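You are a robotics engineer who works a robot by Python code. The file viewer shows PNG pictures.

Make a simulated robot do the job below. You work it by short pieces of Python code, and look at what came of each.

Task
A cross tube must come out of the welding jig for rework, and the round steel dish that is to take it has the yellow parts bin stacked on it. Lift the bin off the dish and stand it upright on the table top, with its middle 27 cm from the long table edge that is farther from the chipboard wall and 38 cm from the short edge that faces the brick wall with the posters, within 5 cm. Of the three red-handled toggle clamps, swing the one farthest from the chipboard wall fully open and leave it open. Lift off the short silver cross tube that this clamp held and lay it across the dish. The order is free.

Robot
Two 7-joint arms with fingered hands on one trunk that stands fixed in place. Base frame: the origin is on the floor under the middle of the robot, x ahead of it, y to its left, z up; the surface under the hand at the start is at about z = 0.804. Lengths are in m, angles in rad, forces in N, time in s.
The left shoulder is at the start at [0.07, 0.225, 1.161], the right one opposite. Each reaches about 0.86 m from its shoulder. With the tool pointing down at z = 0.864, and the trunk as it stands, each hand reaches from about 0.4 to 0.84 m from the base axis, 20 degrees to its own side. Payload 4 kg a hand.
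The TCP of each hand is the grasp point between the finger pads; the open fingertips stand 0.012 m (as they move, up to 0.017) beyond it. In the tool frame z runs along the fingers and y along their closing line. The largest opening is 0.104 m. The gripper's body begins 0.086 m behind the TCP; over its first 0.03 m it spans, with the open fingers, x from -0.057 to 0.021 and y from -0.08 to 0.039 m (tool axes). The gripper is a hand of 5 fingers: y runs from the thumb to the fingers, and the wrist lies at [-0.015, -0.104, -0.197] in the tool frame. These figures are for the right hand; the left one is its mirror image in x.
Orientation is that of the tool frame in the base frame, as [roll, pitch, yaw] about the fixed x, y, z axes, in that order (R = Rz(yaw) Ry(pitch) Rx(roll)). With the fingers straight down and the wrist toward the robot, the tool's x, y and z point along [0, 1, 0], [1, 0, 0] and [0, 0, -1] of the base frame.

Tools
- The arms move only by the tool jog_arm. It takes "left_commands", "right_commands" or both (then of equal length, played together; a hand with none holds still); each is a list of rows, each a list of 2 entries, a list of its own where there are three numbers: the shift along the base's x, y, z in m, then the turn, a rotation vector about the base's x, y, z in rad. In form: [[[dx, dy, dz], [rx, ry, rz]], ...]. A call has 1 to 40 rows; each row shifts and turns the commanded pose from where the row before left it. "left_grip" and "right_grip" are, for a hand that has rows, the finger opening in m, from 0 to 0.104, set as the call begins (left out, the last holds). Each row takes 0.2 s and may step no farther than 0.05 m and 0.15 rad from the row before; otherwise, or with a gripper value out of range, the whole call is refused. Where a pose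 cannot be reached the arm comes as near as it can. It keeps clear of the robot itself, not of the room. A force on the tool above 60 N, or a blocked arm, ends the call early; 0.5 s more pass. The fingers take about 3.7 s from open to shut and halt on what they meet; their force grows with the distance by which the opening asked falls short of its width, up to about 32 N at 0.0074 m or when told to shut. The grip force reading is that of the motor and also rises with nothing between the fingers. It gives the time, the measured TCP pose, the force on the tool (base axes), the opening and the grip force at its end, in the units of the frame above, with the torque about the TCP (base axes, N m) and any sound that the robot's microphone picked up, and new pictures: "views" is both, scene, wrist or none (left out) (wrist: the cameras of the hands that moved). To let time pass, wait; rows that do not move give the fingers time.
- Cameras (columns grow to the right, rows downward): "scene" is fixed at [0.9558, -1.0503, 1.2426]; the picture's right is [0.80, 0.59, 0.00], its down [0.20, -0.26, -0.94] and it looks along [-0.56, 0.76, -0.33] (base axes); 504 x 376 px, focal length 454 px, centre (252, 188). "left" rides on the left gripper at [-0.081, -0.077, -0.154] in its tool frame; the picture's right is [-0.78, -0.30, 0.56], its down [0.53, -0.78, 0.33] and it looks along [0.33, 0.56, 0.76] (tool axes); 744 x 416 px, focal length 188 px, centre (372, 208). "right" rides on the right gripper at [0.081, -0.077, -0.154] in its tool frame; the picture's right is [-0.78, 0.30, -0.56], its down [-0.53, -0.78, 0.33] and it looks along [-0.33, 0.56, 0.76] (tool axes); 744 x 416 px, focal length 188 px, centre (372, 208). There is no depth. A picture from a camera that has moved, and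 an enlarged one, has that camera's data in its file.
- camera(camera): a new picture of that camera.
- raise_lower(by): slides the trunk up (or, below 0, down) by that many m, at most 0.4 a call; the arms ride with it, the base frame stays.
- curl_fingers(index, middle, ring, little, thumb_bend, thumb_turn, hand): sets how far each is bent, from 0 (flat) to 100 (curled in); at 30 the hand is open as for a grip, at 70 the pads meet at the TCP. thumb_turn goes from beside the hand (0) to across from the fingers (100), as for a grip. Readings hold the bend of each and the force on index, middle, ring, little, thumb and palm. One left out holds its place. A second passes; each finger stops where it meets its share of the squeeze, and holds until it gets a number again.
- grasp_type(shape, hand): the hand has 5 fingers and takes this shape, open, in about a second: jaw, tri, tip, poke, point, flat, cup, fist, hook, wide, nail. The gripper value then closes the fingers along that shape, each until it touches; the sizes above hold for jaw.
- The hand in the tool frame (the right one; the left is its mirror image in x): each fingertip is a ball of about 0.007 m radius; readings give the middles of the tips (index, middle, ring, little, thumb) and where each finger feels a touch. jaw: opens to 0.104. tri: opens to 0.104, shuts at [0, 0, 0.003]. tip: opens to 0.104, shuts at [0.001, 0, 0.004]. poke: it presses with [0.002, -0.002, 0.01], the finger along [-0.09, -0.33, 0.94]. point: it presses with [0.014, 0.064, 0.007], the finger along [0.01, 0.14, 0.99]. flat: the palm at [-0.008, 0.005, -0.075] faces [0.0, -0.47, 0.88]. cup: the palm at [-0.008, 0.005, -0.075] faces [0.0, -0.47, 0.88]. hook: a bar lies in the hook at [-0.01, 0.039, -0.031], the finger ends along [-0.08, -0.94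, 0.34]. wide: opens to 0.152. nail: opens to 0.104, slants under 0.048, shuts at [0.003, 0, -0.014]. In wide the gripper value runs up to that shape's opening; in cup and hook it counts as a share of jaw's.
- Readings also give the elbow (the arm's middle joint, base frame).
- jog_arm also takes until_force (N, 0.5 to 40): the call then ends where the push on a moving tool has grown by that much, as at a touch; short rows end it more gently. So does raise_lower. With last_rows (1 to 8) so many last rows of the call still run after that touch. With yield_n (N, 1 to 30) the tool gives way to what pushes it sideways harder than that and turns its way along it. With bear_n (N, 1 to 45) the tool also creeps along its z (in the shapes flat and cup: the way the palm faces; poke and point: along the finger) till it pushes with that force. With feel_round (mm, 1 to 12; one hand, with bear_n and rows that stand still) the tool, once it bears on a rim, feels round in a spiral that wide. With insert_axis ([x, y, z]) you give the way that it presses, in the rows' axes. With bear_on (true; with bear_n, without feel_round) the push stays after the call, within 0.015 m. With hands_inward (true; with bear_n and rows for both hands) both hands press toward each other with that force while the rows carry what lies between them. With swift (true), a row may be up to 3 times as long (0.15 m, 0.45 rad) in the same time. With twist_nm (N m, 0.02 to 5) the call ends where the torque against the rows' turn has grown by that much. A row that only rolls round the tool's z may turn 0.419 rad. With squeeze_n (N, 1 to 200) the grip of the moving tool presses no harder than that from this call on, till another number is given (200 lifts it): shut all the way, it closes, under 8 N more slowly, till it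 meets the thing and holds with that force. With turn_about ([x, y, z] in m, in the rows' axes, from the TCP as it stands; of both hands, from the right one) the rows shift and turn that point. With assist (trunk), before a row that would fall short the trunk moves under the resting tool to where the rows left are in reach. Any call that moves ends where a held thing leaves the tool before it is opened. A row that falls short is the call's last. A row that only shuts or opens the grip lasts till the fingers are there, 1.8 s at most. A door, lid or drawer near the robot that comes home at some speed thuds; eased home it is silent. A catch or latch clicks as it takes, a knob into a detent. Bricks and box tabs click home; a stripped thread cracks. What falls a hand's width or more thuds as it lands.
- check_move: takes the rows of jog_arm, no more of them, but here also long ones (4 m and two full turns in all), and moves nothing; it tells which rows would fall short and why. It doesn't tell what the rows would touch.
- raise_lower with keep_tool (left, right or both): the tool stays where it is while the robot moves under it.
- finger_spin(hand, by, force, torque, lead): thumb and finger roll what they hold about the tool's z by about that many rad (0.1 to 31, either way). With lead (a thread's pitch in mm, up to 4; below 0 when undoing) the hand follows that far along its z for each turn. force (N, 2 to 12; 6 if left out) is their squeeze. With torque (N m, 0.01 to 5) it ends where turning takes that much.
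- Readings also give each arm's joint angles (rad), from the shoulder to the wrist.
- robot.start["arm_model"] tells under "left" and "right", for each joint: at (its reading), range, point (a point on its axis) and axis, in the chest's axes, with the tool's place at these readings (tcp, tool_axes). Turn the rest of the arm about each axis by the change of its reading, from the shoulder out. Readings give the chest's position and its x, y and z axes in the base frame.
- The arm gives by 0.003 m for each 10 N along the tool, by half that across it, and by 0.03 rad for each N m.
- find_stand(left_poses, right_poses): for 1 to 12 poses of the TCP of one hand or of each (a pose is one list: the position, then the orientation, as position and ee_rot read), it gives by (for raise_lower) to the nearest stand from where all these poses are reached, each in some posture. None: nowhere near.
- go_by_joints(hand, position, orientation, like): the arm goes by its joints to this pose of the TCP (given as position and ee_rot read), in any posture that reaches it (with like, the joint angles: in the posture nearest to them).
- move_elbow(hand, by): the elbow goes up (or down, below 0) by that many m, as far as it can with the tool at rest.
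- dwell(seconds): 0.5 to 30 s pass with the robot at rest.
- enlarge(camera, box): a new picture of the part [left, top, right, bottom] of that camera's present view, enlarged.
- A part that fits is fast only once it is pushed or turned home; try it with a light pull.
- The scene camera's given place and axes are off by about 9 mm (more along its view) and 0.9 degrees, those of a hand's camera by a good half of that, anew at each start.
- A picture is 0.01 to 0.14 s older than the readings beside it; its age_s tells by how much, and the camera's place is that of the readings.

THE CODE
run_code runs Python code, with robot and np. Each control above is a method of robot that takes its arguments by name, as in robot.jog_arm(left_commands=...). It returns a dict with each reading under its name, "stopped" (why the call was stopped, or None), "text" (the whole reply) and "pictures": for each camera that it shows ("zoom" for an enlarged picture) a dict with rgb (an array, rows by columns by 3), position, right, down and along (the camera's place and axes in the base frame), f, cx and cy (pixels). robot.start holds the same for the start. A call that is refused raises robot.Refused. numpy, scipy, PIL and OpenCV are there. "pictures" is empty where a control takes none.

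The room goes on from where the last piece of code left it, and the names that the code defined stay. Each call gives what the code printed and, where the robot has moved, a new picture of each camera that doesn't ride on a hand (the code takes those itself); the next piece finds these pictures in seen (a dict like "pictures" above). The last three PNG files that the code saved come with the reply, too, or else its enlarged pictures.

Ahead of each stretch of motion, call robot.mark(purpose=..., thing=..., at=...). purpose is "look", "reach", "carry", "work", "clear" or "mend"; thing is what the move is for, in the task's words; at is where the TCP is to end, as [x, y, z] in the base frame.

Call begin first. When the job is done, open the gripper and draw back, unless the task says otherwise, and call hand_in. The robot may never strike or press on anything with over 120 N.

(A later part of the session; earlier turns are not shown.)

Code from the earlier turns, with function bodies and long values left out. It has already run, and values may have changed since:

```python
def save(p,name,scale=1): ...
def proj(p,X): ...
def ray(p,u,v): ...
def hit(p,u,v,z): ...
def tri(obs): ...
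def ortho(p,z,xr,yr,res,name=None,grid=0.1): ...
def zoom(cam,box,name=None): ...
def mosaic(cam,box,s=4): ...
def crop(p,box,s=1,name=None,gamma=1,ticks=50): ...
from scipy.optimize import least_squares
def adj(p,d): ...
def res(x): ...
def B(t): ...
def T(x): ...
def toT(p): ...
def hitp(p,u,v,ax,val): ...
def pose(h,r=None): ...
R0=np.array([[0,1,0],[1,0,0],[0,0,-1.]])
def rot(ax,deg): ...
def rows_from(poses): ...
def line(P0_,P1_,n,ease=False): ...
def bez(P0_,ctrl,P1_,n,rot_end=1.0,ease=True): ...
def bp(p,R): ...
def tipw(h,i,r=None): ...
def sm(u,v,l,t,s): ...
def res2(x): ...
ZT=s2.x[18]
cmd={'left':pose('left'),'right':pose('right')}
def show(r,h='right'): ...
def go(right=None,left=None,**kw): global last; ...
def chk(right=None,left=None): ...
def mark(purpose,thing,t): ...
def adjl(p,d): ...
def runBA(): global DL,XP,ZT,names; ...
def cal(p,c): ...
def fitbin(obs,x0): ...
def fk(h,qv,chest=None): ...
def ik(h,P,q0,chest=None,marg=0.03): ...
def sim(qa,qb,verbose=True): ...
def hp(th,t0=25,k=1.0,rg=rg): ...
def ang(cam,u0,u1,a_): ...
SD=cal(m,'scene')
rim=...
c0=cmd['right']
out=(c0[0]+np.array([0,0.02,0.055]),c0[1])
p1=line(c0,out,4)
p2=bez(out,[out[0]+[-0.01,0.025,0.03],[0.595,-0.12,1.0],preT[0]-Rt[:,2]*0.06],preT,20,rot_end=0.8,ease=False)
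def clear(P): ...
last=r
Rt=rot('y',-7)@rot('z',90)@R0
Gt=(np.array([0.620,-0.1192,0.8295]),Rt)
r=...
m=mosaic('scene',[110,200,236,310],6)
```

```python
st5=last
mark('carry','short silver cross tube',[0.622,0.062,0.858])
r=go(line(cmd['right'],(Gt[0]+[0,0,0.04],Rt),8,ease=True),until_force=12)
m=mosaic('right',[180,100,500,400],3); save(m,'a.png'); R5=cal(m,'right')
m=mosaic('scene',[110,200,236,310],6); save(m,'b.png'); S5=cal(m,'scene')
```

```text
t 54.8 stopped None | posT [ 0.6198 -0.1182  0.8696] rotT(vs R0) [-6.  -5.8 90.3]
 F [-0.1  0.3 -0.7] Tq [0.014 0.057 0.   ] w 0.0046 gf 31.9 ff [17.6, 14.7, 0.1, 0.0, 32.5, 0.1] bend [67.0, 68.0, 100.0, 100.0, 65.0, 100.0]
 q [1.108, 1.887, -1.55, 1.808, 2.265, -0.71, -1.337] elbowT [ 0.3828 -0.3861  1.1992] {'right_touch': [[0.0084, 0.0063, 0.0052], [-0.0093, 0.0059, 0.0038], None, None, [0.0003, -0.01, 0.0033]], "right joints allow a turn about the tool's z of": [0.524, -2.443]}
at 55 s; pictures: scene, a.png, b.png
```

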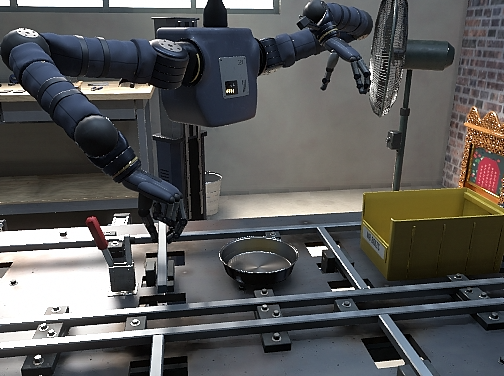

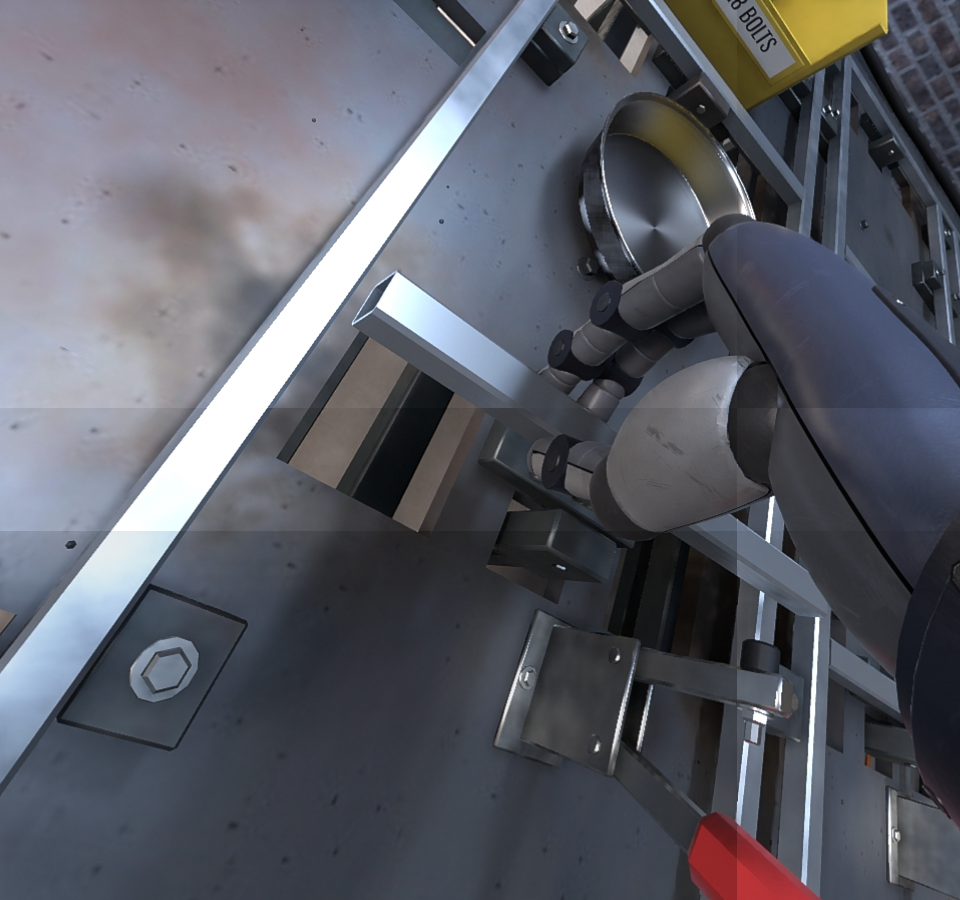

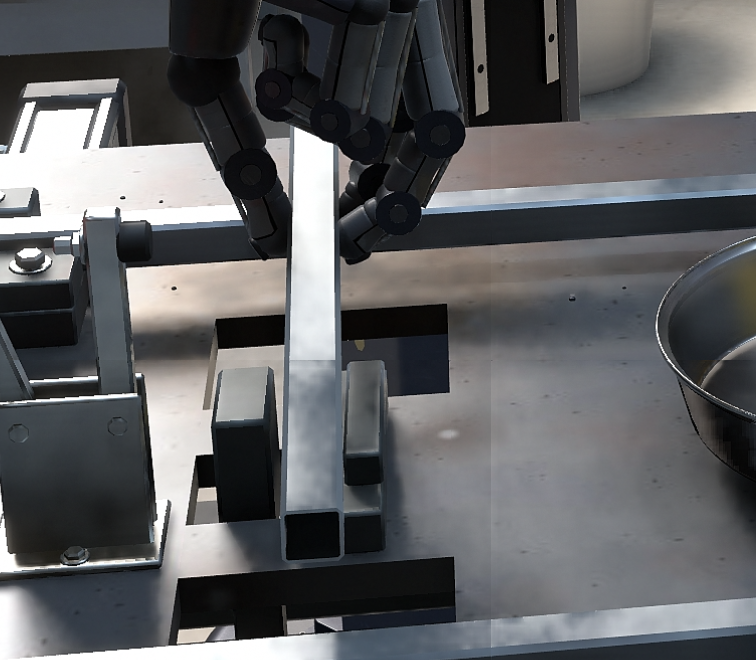

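```python
rimR=[(645,92),(620,101),(604,130),(600,170),(609,210),(626,250),(670,97),(700,125),(730,165),(750,205)]
def f(x):
    return np.r_[[np.linalg.norm(hit(SD,*uv,x[2])[:2]-x[:2])-x[3] for uv in rim],[np.linalg.norm(hit(R5,*uv,x[2])[:2]-x[:2])-x[3] for uv in rimR]]
s_=least_squares(f,[0.67,0.06,0.847,0.075]); print('dish',s_.x,np.abs(s_.fun).max()); dish=s_.x
print('floor centre',tri([(SD,322,283),(R5,655,229)]))
print('far end top',hitp(S5,312,511,0,0.799),'bottom',hitp(S5,312,560,0,0.799))
Pd=np.array([0.6205+(dish[0]-0.670),dish[1]+0.0015,dish[2]+0.0115]); print(Pd)
c0=cmd['right']
pth=bez(c0,[c0[0]+[0,0.02,0.022],Pd+[0,0,0.05]],(Pd+[0,0,0.008],Rt),12)
if abs(dish[0]-0.671)<0.008 and abs(dish[2]-0.847)<0.004 and chk(pth+[(Pd,Rt)]):
    r=go(pth)
    if not r['stopped']:
        r=go(line(cmd['right'],(Pd+[0,0,-0.004],Rt),10),until_force=2.0)
    m=mosaic('right',[180,100,500,400],3); save(m,'a.png'); R6=cal(m,'right')
    m=mosaic('scene',[195,200,321,310],6); save(m,'b.png'); S6=cal(m,'scene')
```

```text
dish [0.6705 0.0598 0.8454 0.0758] 0.002378230614981061
floor centre (array([0.6709, 0.0602, 0.8162]), [7.540157997982803e-05, 7.54015799799418e-05])
far end top [ 0.799  -0.1145  0.8686] bottom [ 0.799  -0.1154  0.854 ]
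[0.621  0.0613 0.8569]
every row is in reach
t 57.6 stopped None | posT [0.6211 0.0623 0.8648] rotT(vs R0) [-5.9 -5.7 90.3]
 F [ 0.2  0.5 -1.5] Tq [-0.     0.071  0.02 ] w 0.0046 gf 32.4 ff [18.1, 14.6, 0.0, 0.0, 32.5, 0.1] bend [67.0, 68.0, 100.0, 100.0, 65.0, 100.0]
 q [1.018, 1.477, -1.288, 1.841, 1.684, -0.698, -0.597] elbowT [ 0.4702 -0.3075  1.139 ] {'right_touch': [[0.0085, 0.0065, 0.0056], [-0.01, 0.0057, 0.0042], None, None, [0.0001, -0.0105, 0.0029]], "right joints allow a turn about the tool's z of": [2.967, -2.793]}
t 59.9 stopped stopped in row 9 (right hand): the force on the tool changed by as much as was asked; the commanded pose now lies on the row's line, as far along as the tool got | posT [0.6207 0.0642 0.8588] rotT(vs R0) [-5.9 -5.9 90.3]
 F [ 0.4 -0.1 -0.5] Tq [ 0.    -0.014 -0.01 ] w 0.0045 gf 32.1 ff [18.5, 14.4, 0.0, 0.1, 33.1, 0.1] bend [67.0, 68.0, 100.0, 100.0, 65.0, 100.0]
 q [1.005, 1.471, -1.295, 1.838, 1.677, -0.681, -0.6] elbowT [ 0.4709 -0.3074  1.1375] {'right_touch': [[0.0085, 0.0059, 0.004], [-0.0103, 0.0056, 0.004], None, None, [0.0, -0.01, 0.0036]], "right joints allow a turn about the tool's z of": [2.967, -2.793], 'stopped in row 9 (right hand)': "the force on the tool changed by as much as was asked; the commanded pose now lies on the row's line, as far along as the tool got"}
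at 60 s; pictures: scene, a.png, b.png
```

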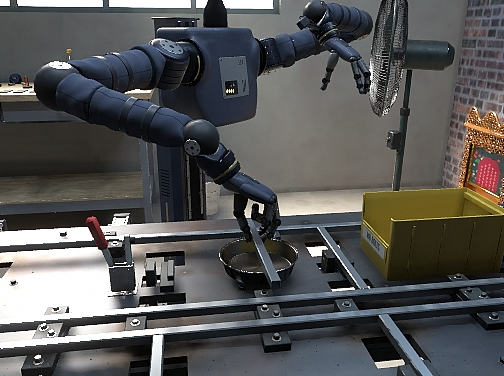

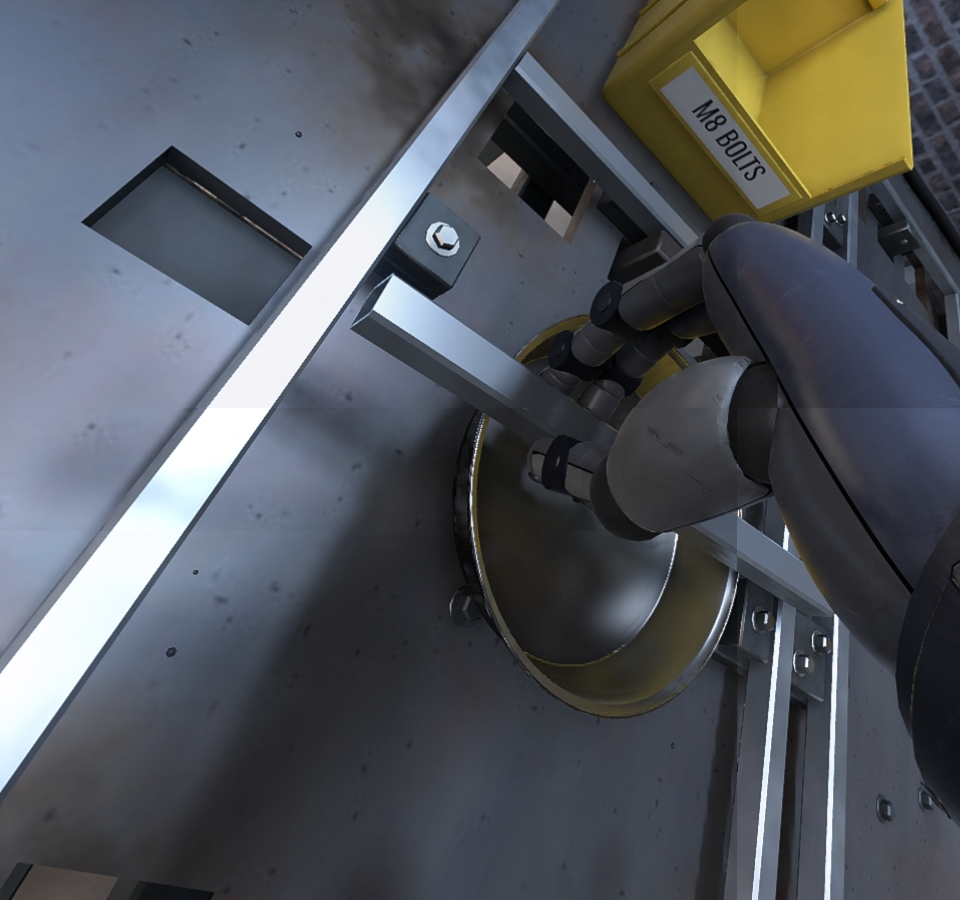

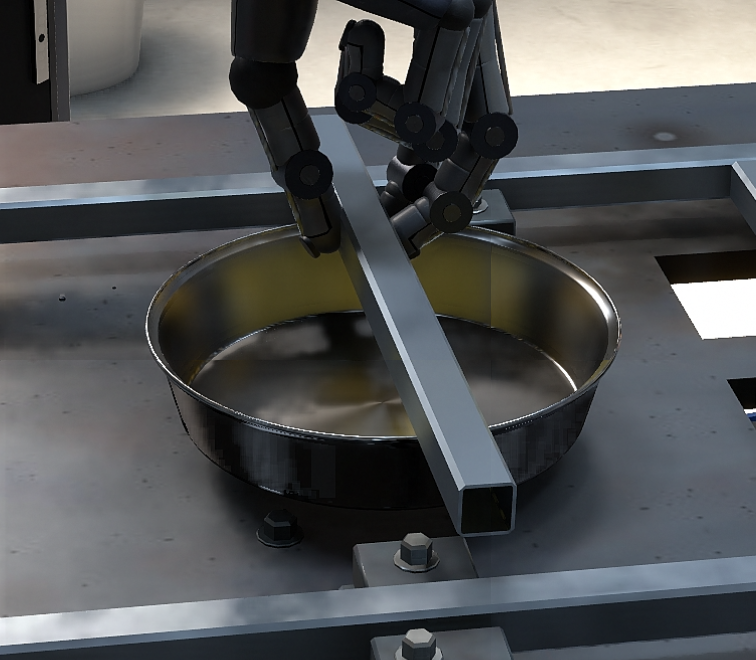

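```python
c0=cmd['right']
End=(np.array([0.56,0.02,1.03]),rot('z',-20)@c0[1])
p1=line(c0,(c0[0]+[0,0,0.03],c0[1]),3)
p2=bez(p1[-1],[p1[-1][0]+[0,0,0.07]],End,10)
if chk(p1+p2):
    mark('clear','short silver cross tube',End[0])
    r=go([c0],right_grip=0.034)
    if r['right_width']>0.028:
        r=go(p1+p2,right_grip=0.104,views='wrist')
        m=mosaic('right',[150,0,520,400],3); save(m,'a.png'); R7=cal(m,'right')
        m=mosaic('scene',[60,170,504,320],4); save(m,'b.png'); S7=cal(m,'scene')
        m=mosaic('left',[330,0,640,200],4); save(m,'c.png'); L7=cal(m,'left')
```

```text
every row is in reach
t 61.4 stopped None | posT [0.6199 0.064  0.8569] rotT(vs R0) [-5.9 -6.  90.4]
 F [-1.   0.1  0.1] Tq [0.007 0.007 0.03 ] w 0.0352 gf 0.0 ff [0.0, 0.0, 0.1, 0.1, 0.0, 0.0] bend [57.0, 57.0, 96.0, 97.0, 56.0, 100.0]
 q [1.005, 1.473, -1.295, 1.84, 1.674, -0.679, -0.595] elbowT [ 0.4699 -0.3079  1.1363] {'left_mean force': [-0.04, 0.2, -0.03], 'right_mean force': [-0.05, 0.19, -0.17], "right joints allow a turn about the tool's z of": [2.967, -2.793]}
t 64.6 stopped None | posT [0.5585 0.018  1.028 ] rotT(vs R0) [-7.  -5.  70.2]
 F [-0.8  0.8 -0.2] Tq [-0.014 -0.014  0.   ] w 0.0979 gf 0.0 ff [0.0, 0.1, 0.0, 0.1, 0.1, 0.0] bend [31.0, 30.0, 95.0, 96.0, 34.0, 97.0]
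 q [1.206, 1.758, -1.012, 2.251, 1.564, -1.049, 0.075] elbowT [ 0.4138 -0.3701  1.1879] {"right joints allow a turn about the tool's z of": [1.396, -3.316]}
at 69 s; pictures: scene, a.png, b.png, c.png
```

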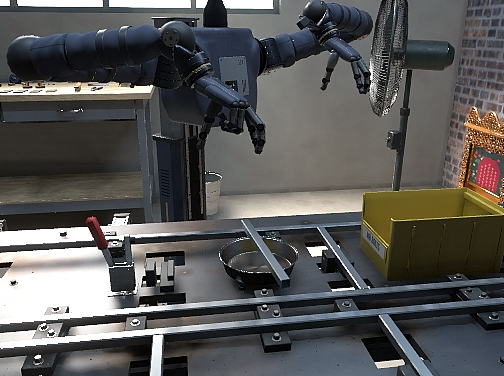

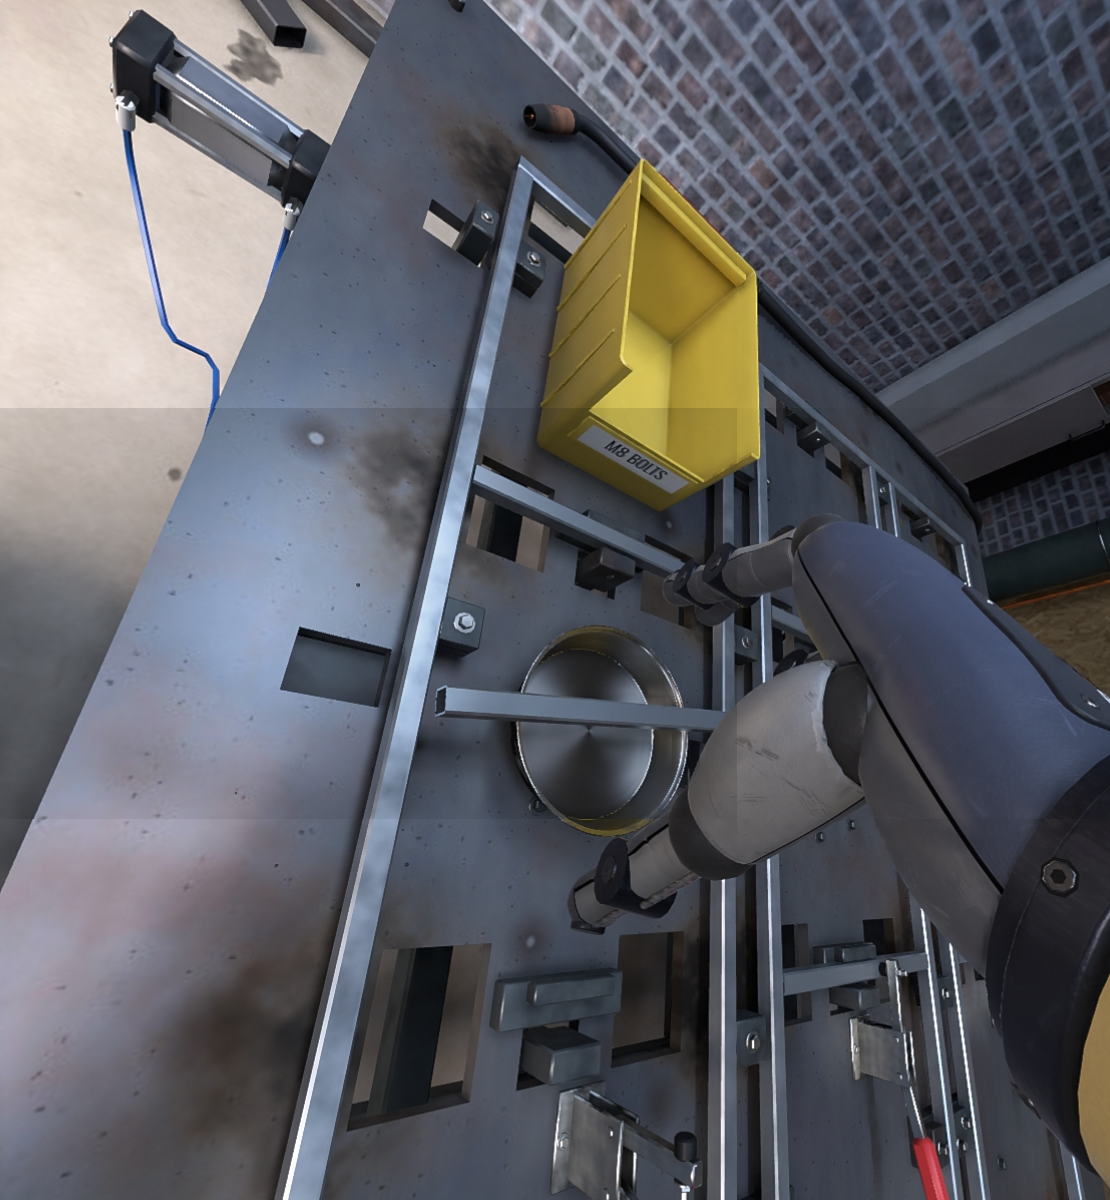

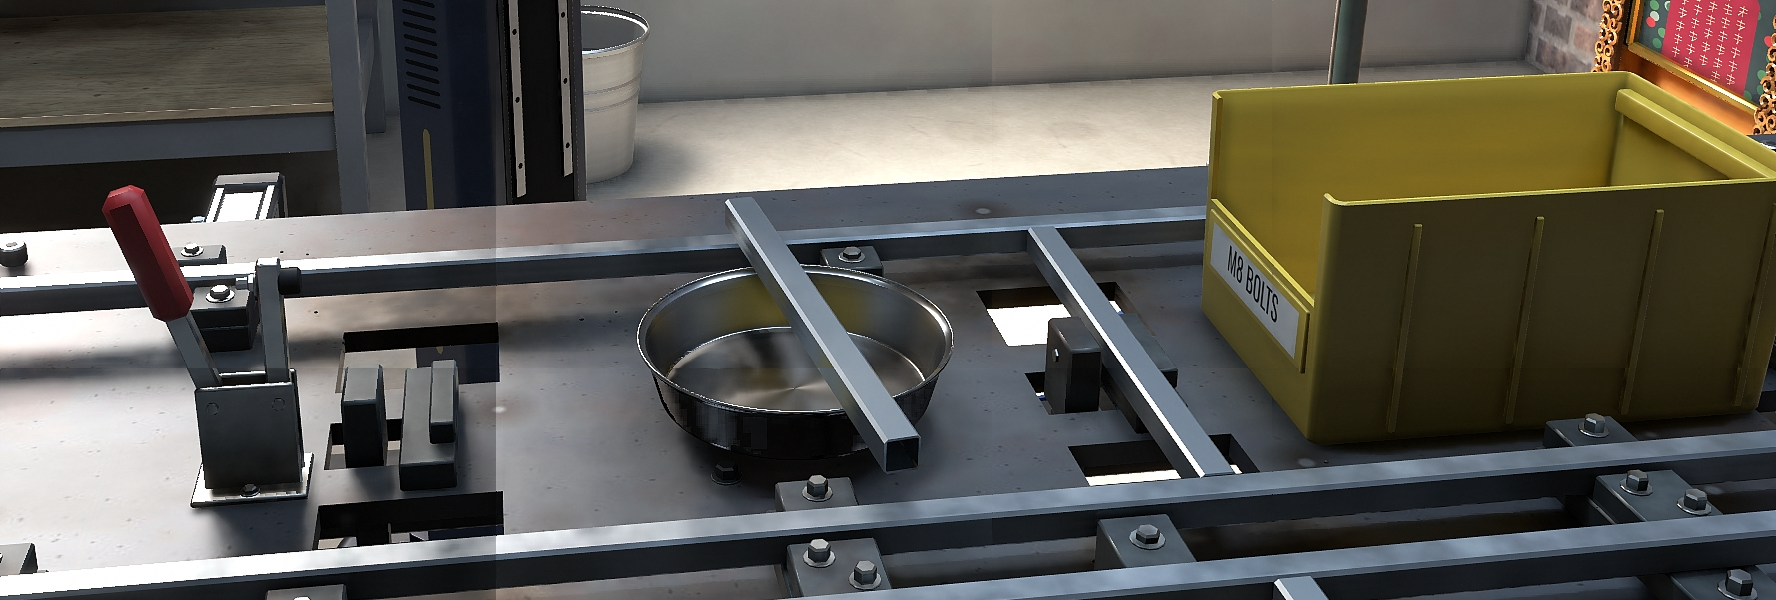

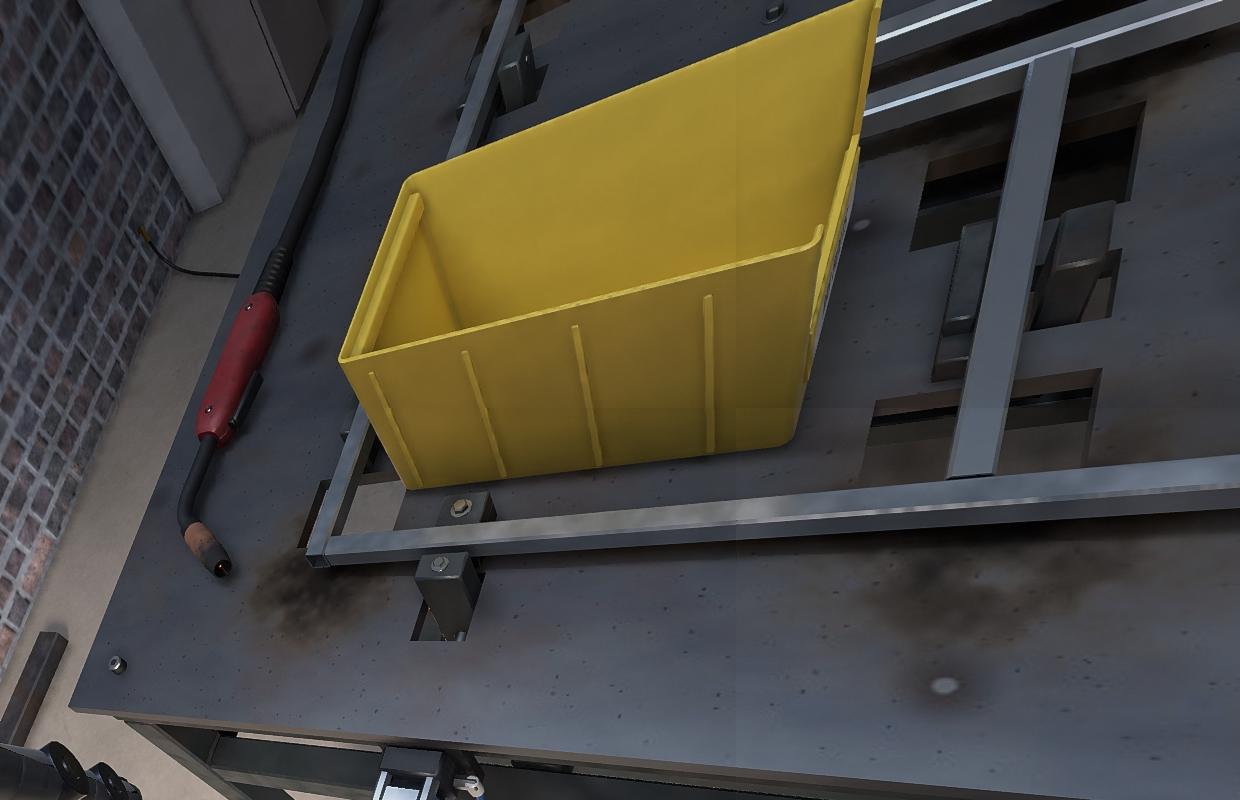

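```python
obs=[(S7,'pm',(1628,72),2),(S7,'mm',(1214,93),2),(S7,'mp',(1329,203),2),(R7,'pm',(642,160),2),(R7,'pp',(757,270),2),(R7,'mm',(621,364),2),(R7,'mp',(759,460),2),(L7,'pm',(339,362),2),(L7,'pp',(407,177),2),(L7,'mm',(818,246),2)]
xb=fitbin(obs,[0.67,0.41,0.81]); corner=hit(L7,69,708,ZT)
print(xb[:3],np.degrees(xb[3:]),'corner',corner,'from long edge',xb[0]-corner[0],'from short edge',corner[1]-xb[1])
print('tube ends',hit(S7,739,198,0.861),hit(S7,903,439,0.861),'dish',dish)
```

```text
[-0.1 -1.1 -0.3 -0.2  2.6 -1.9  0.   0.9 -1.9  1.8 -0.9  0.7 -2.1  0.5  0.4 -1.2  0.3 -0.3  0.4  0.7]
[0.6677 0.4074 0.8073] [ 0.5309 -0.4142 -0.581 ] corner [0.3989 0.7904 0.804 ] from long edge 0.2688639663390969 from short edge 0.38297931636744836
tube ends [0.5409 0.0512 0.861 ] [0.7984 0.0831 0.861 ] dish [0.6705 0.0598 0.8454 0.0758]
at 69 s; pictures: none, as the robot has not moved
```

Request:
hand_in()

```text
Handed in.
```

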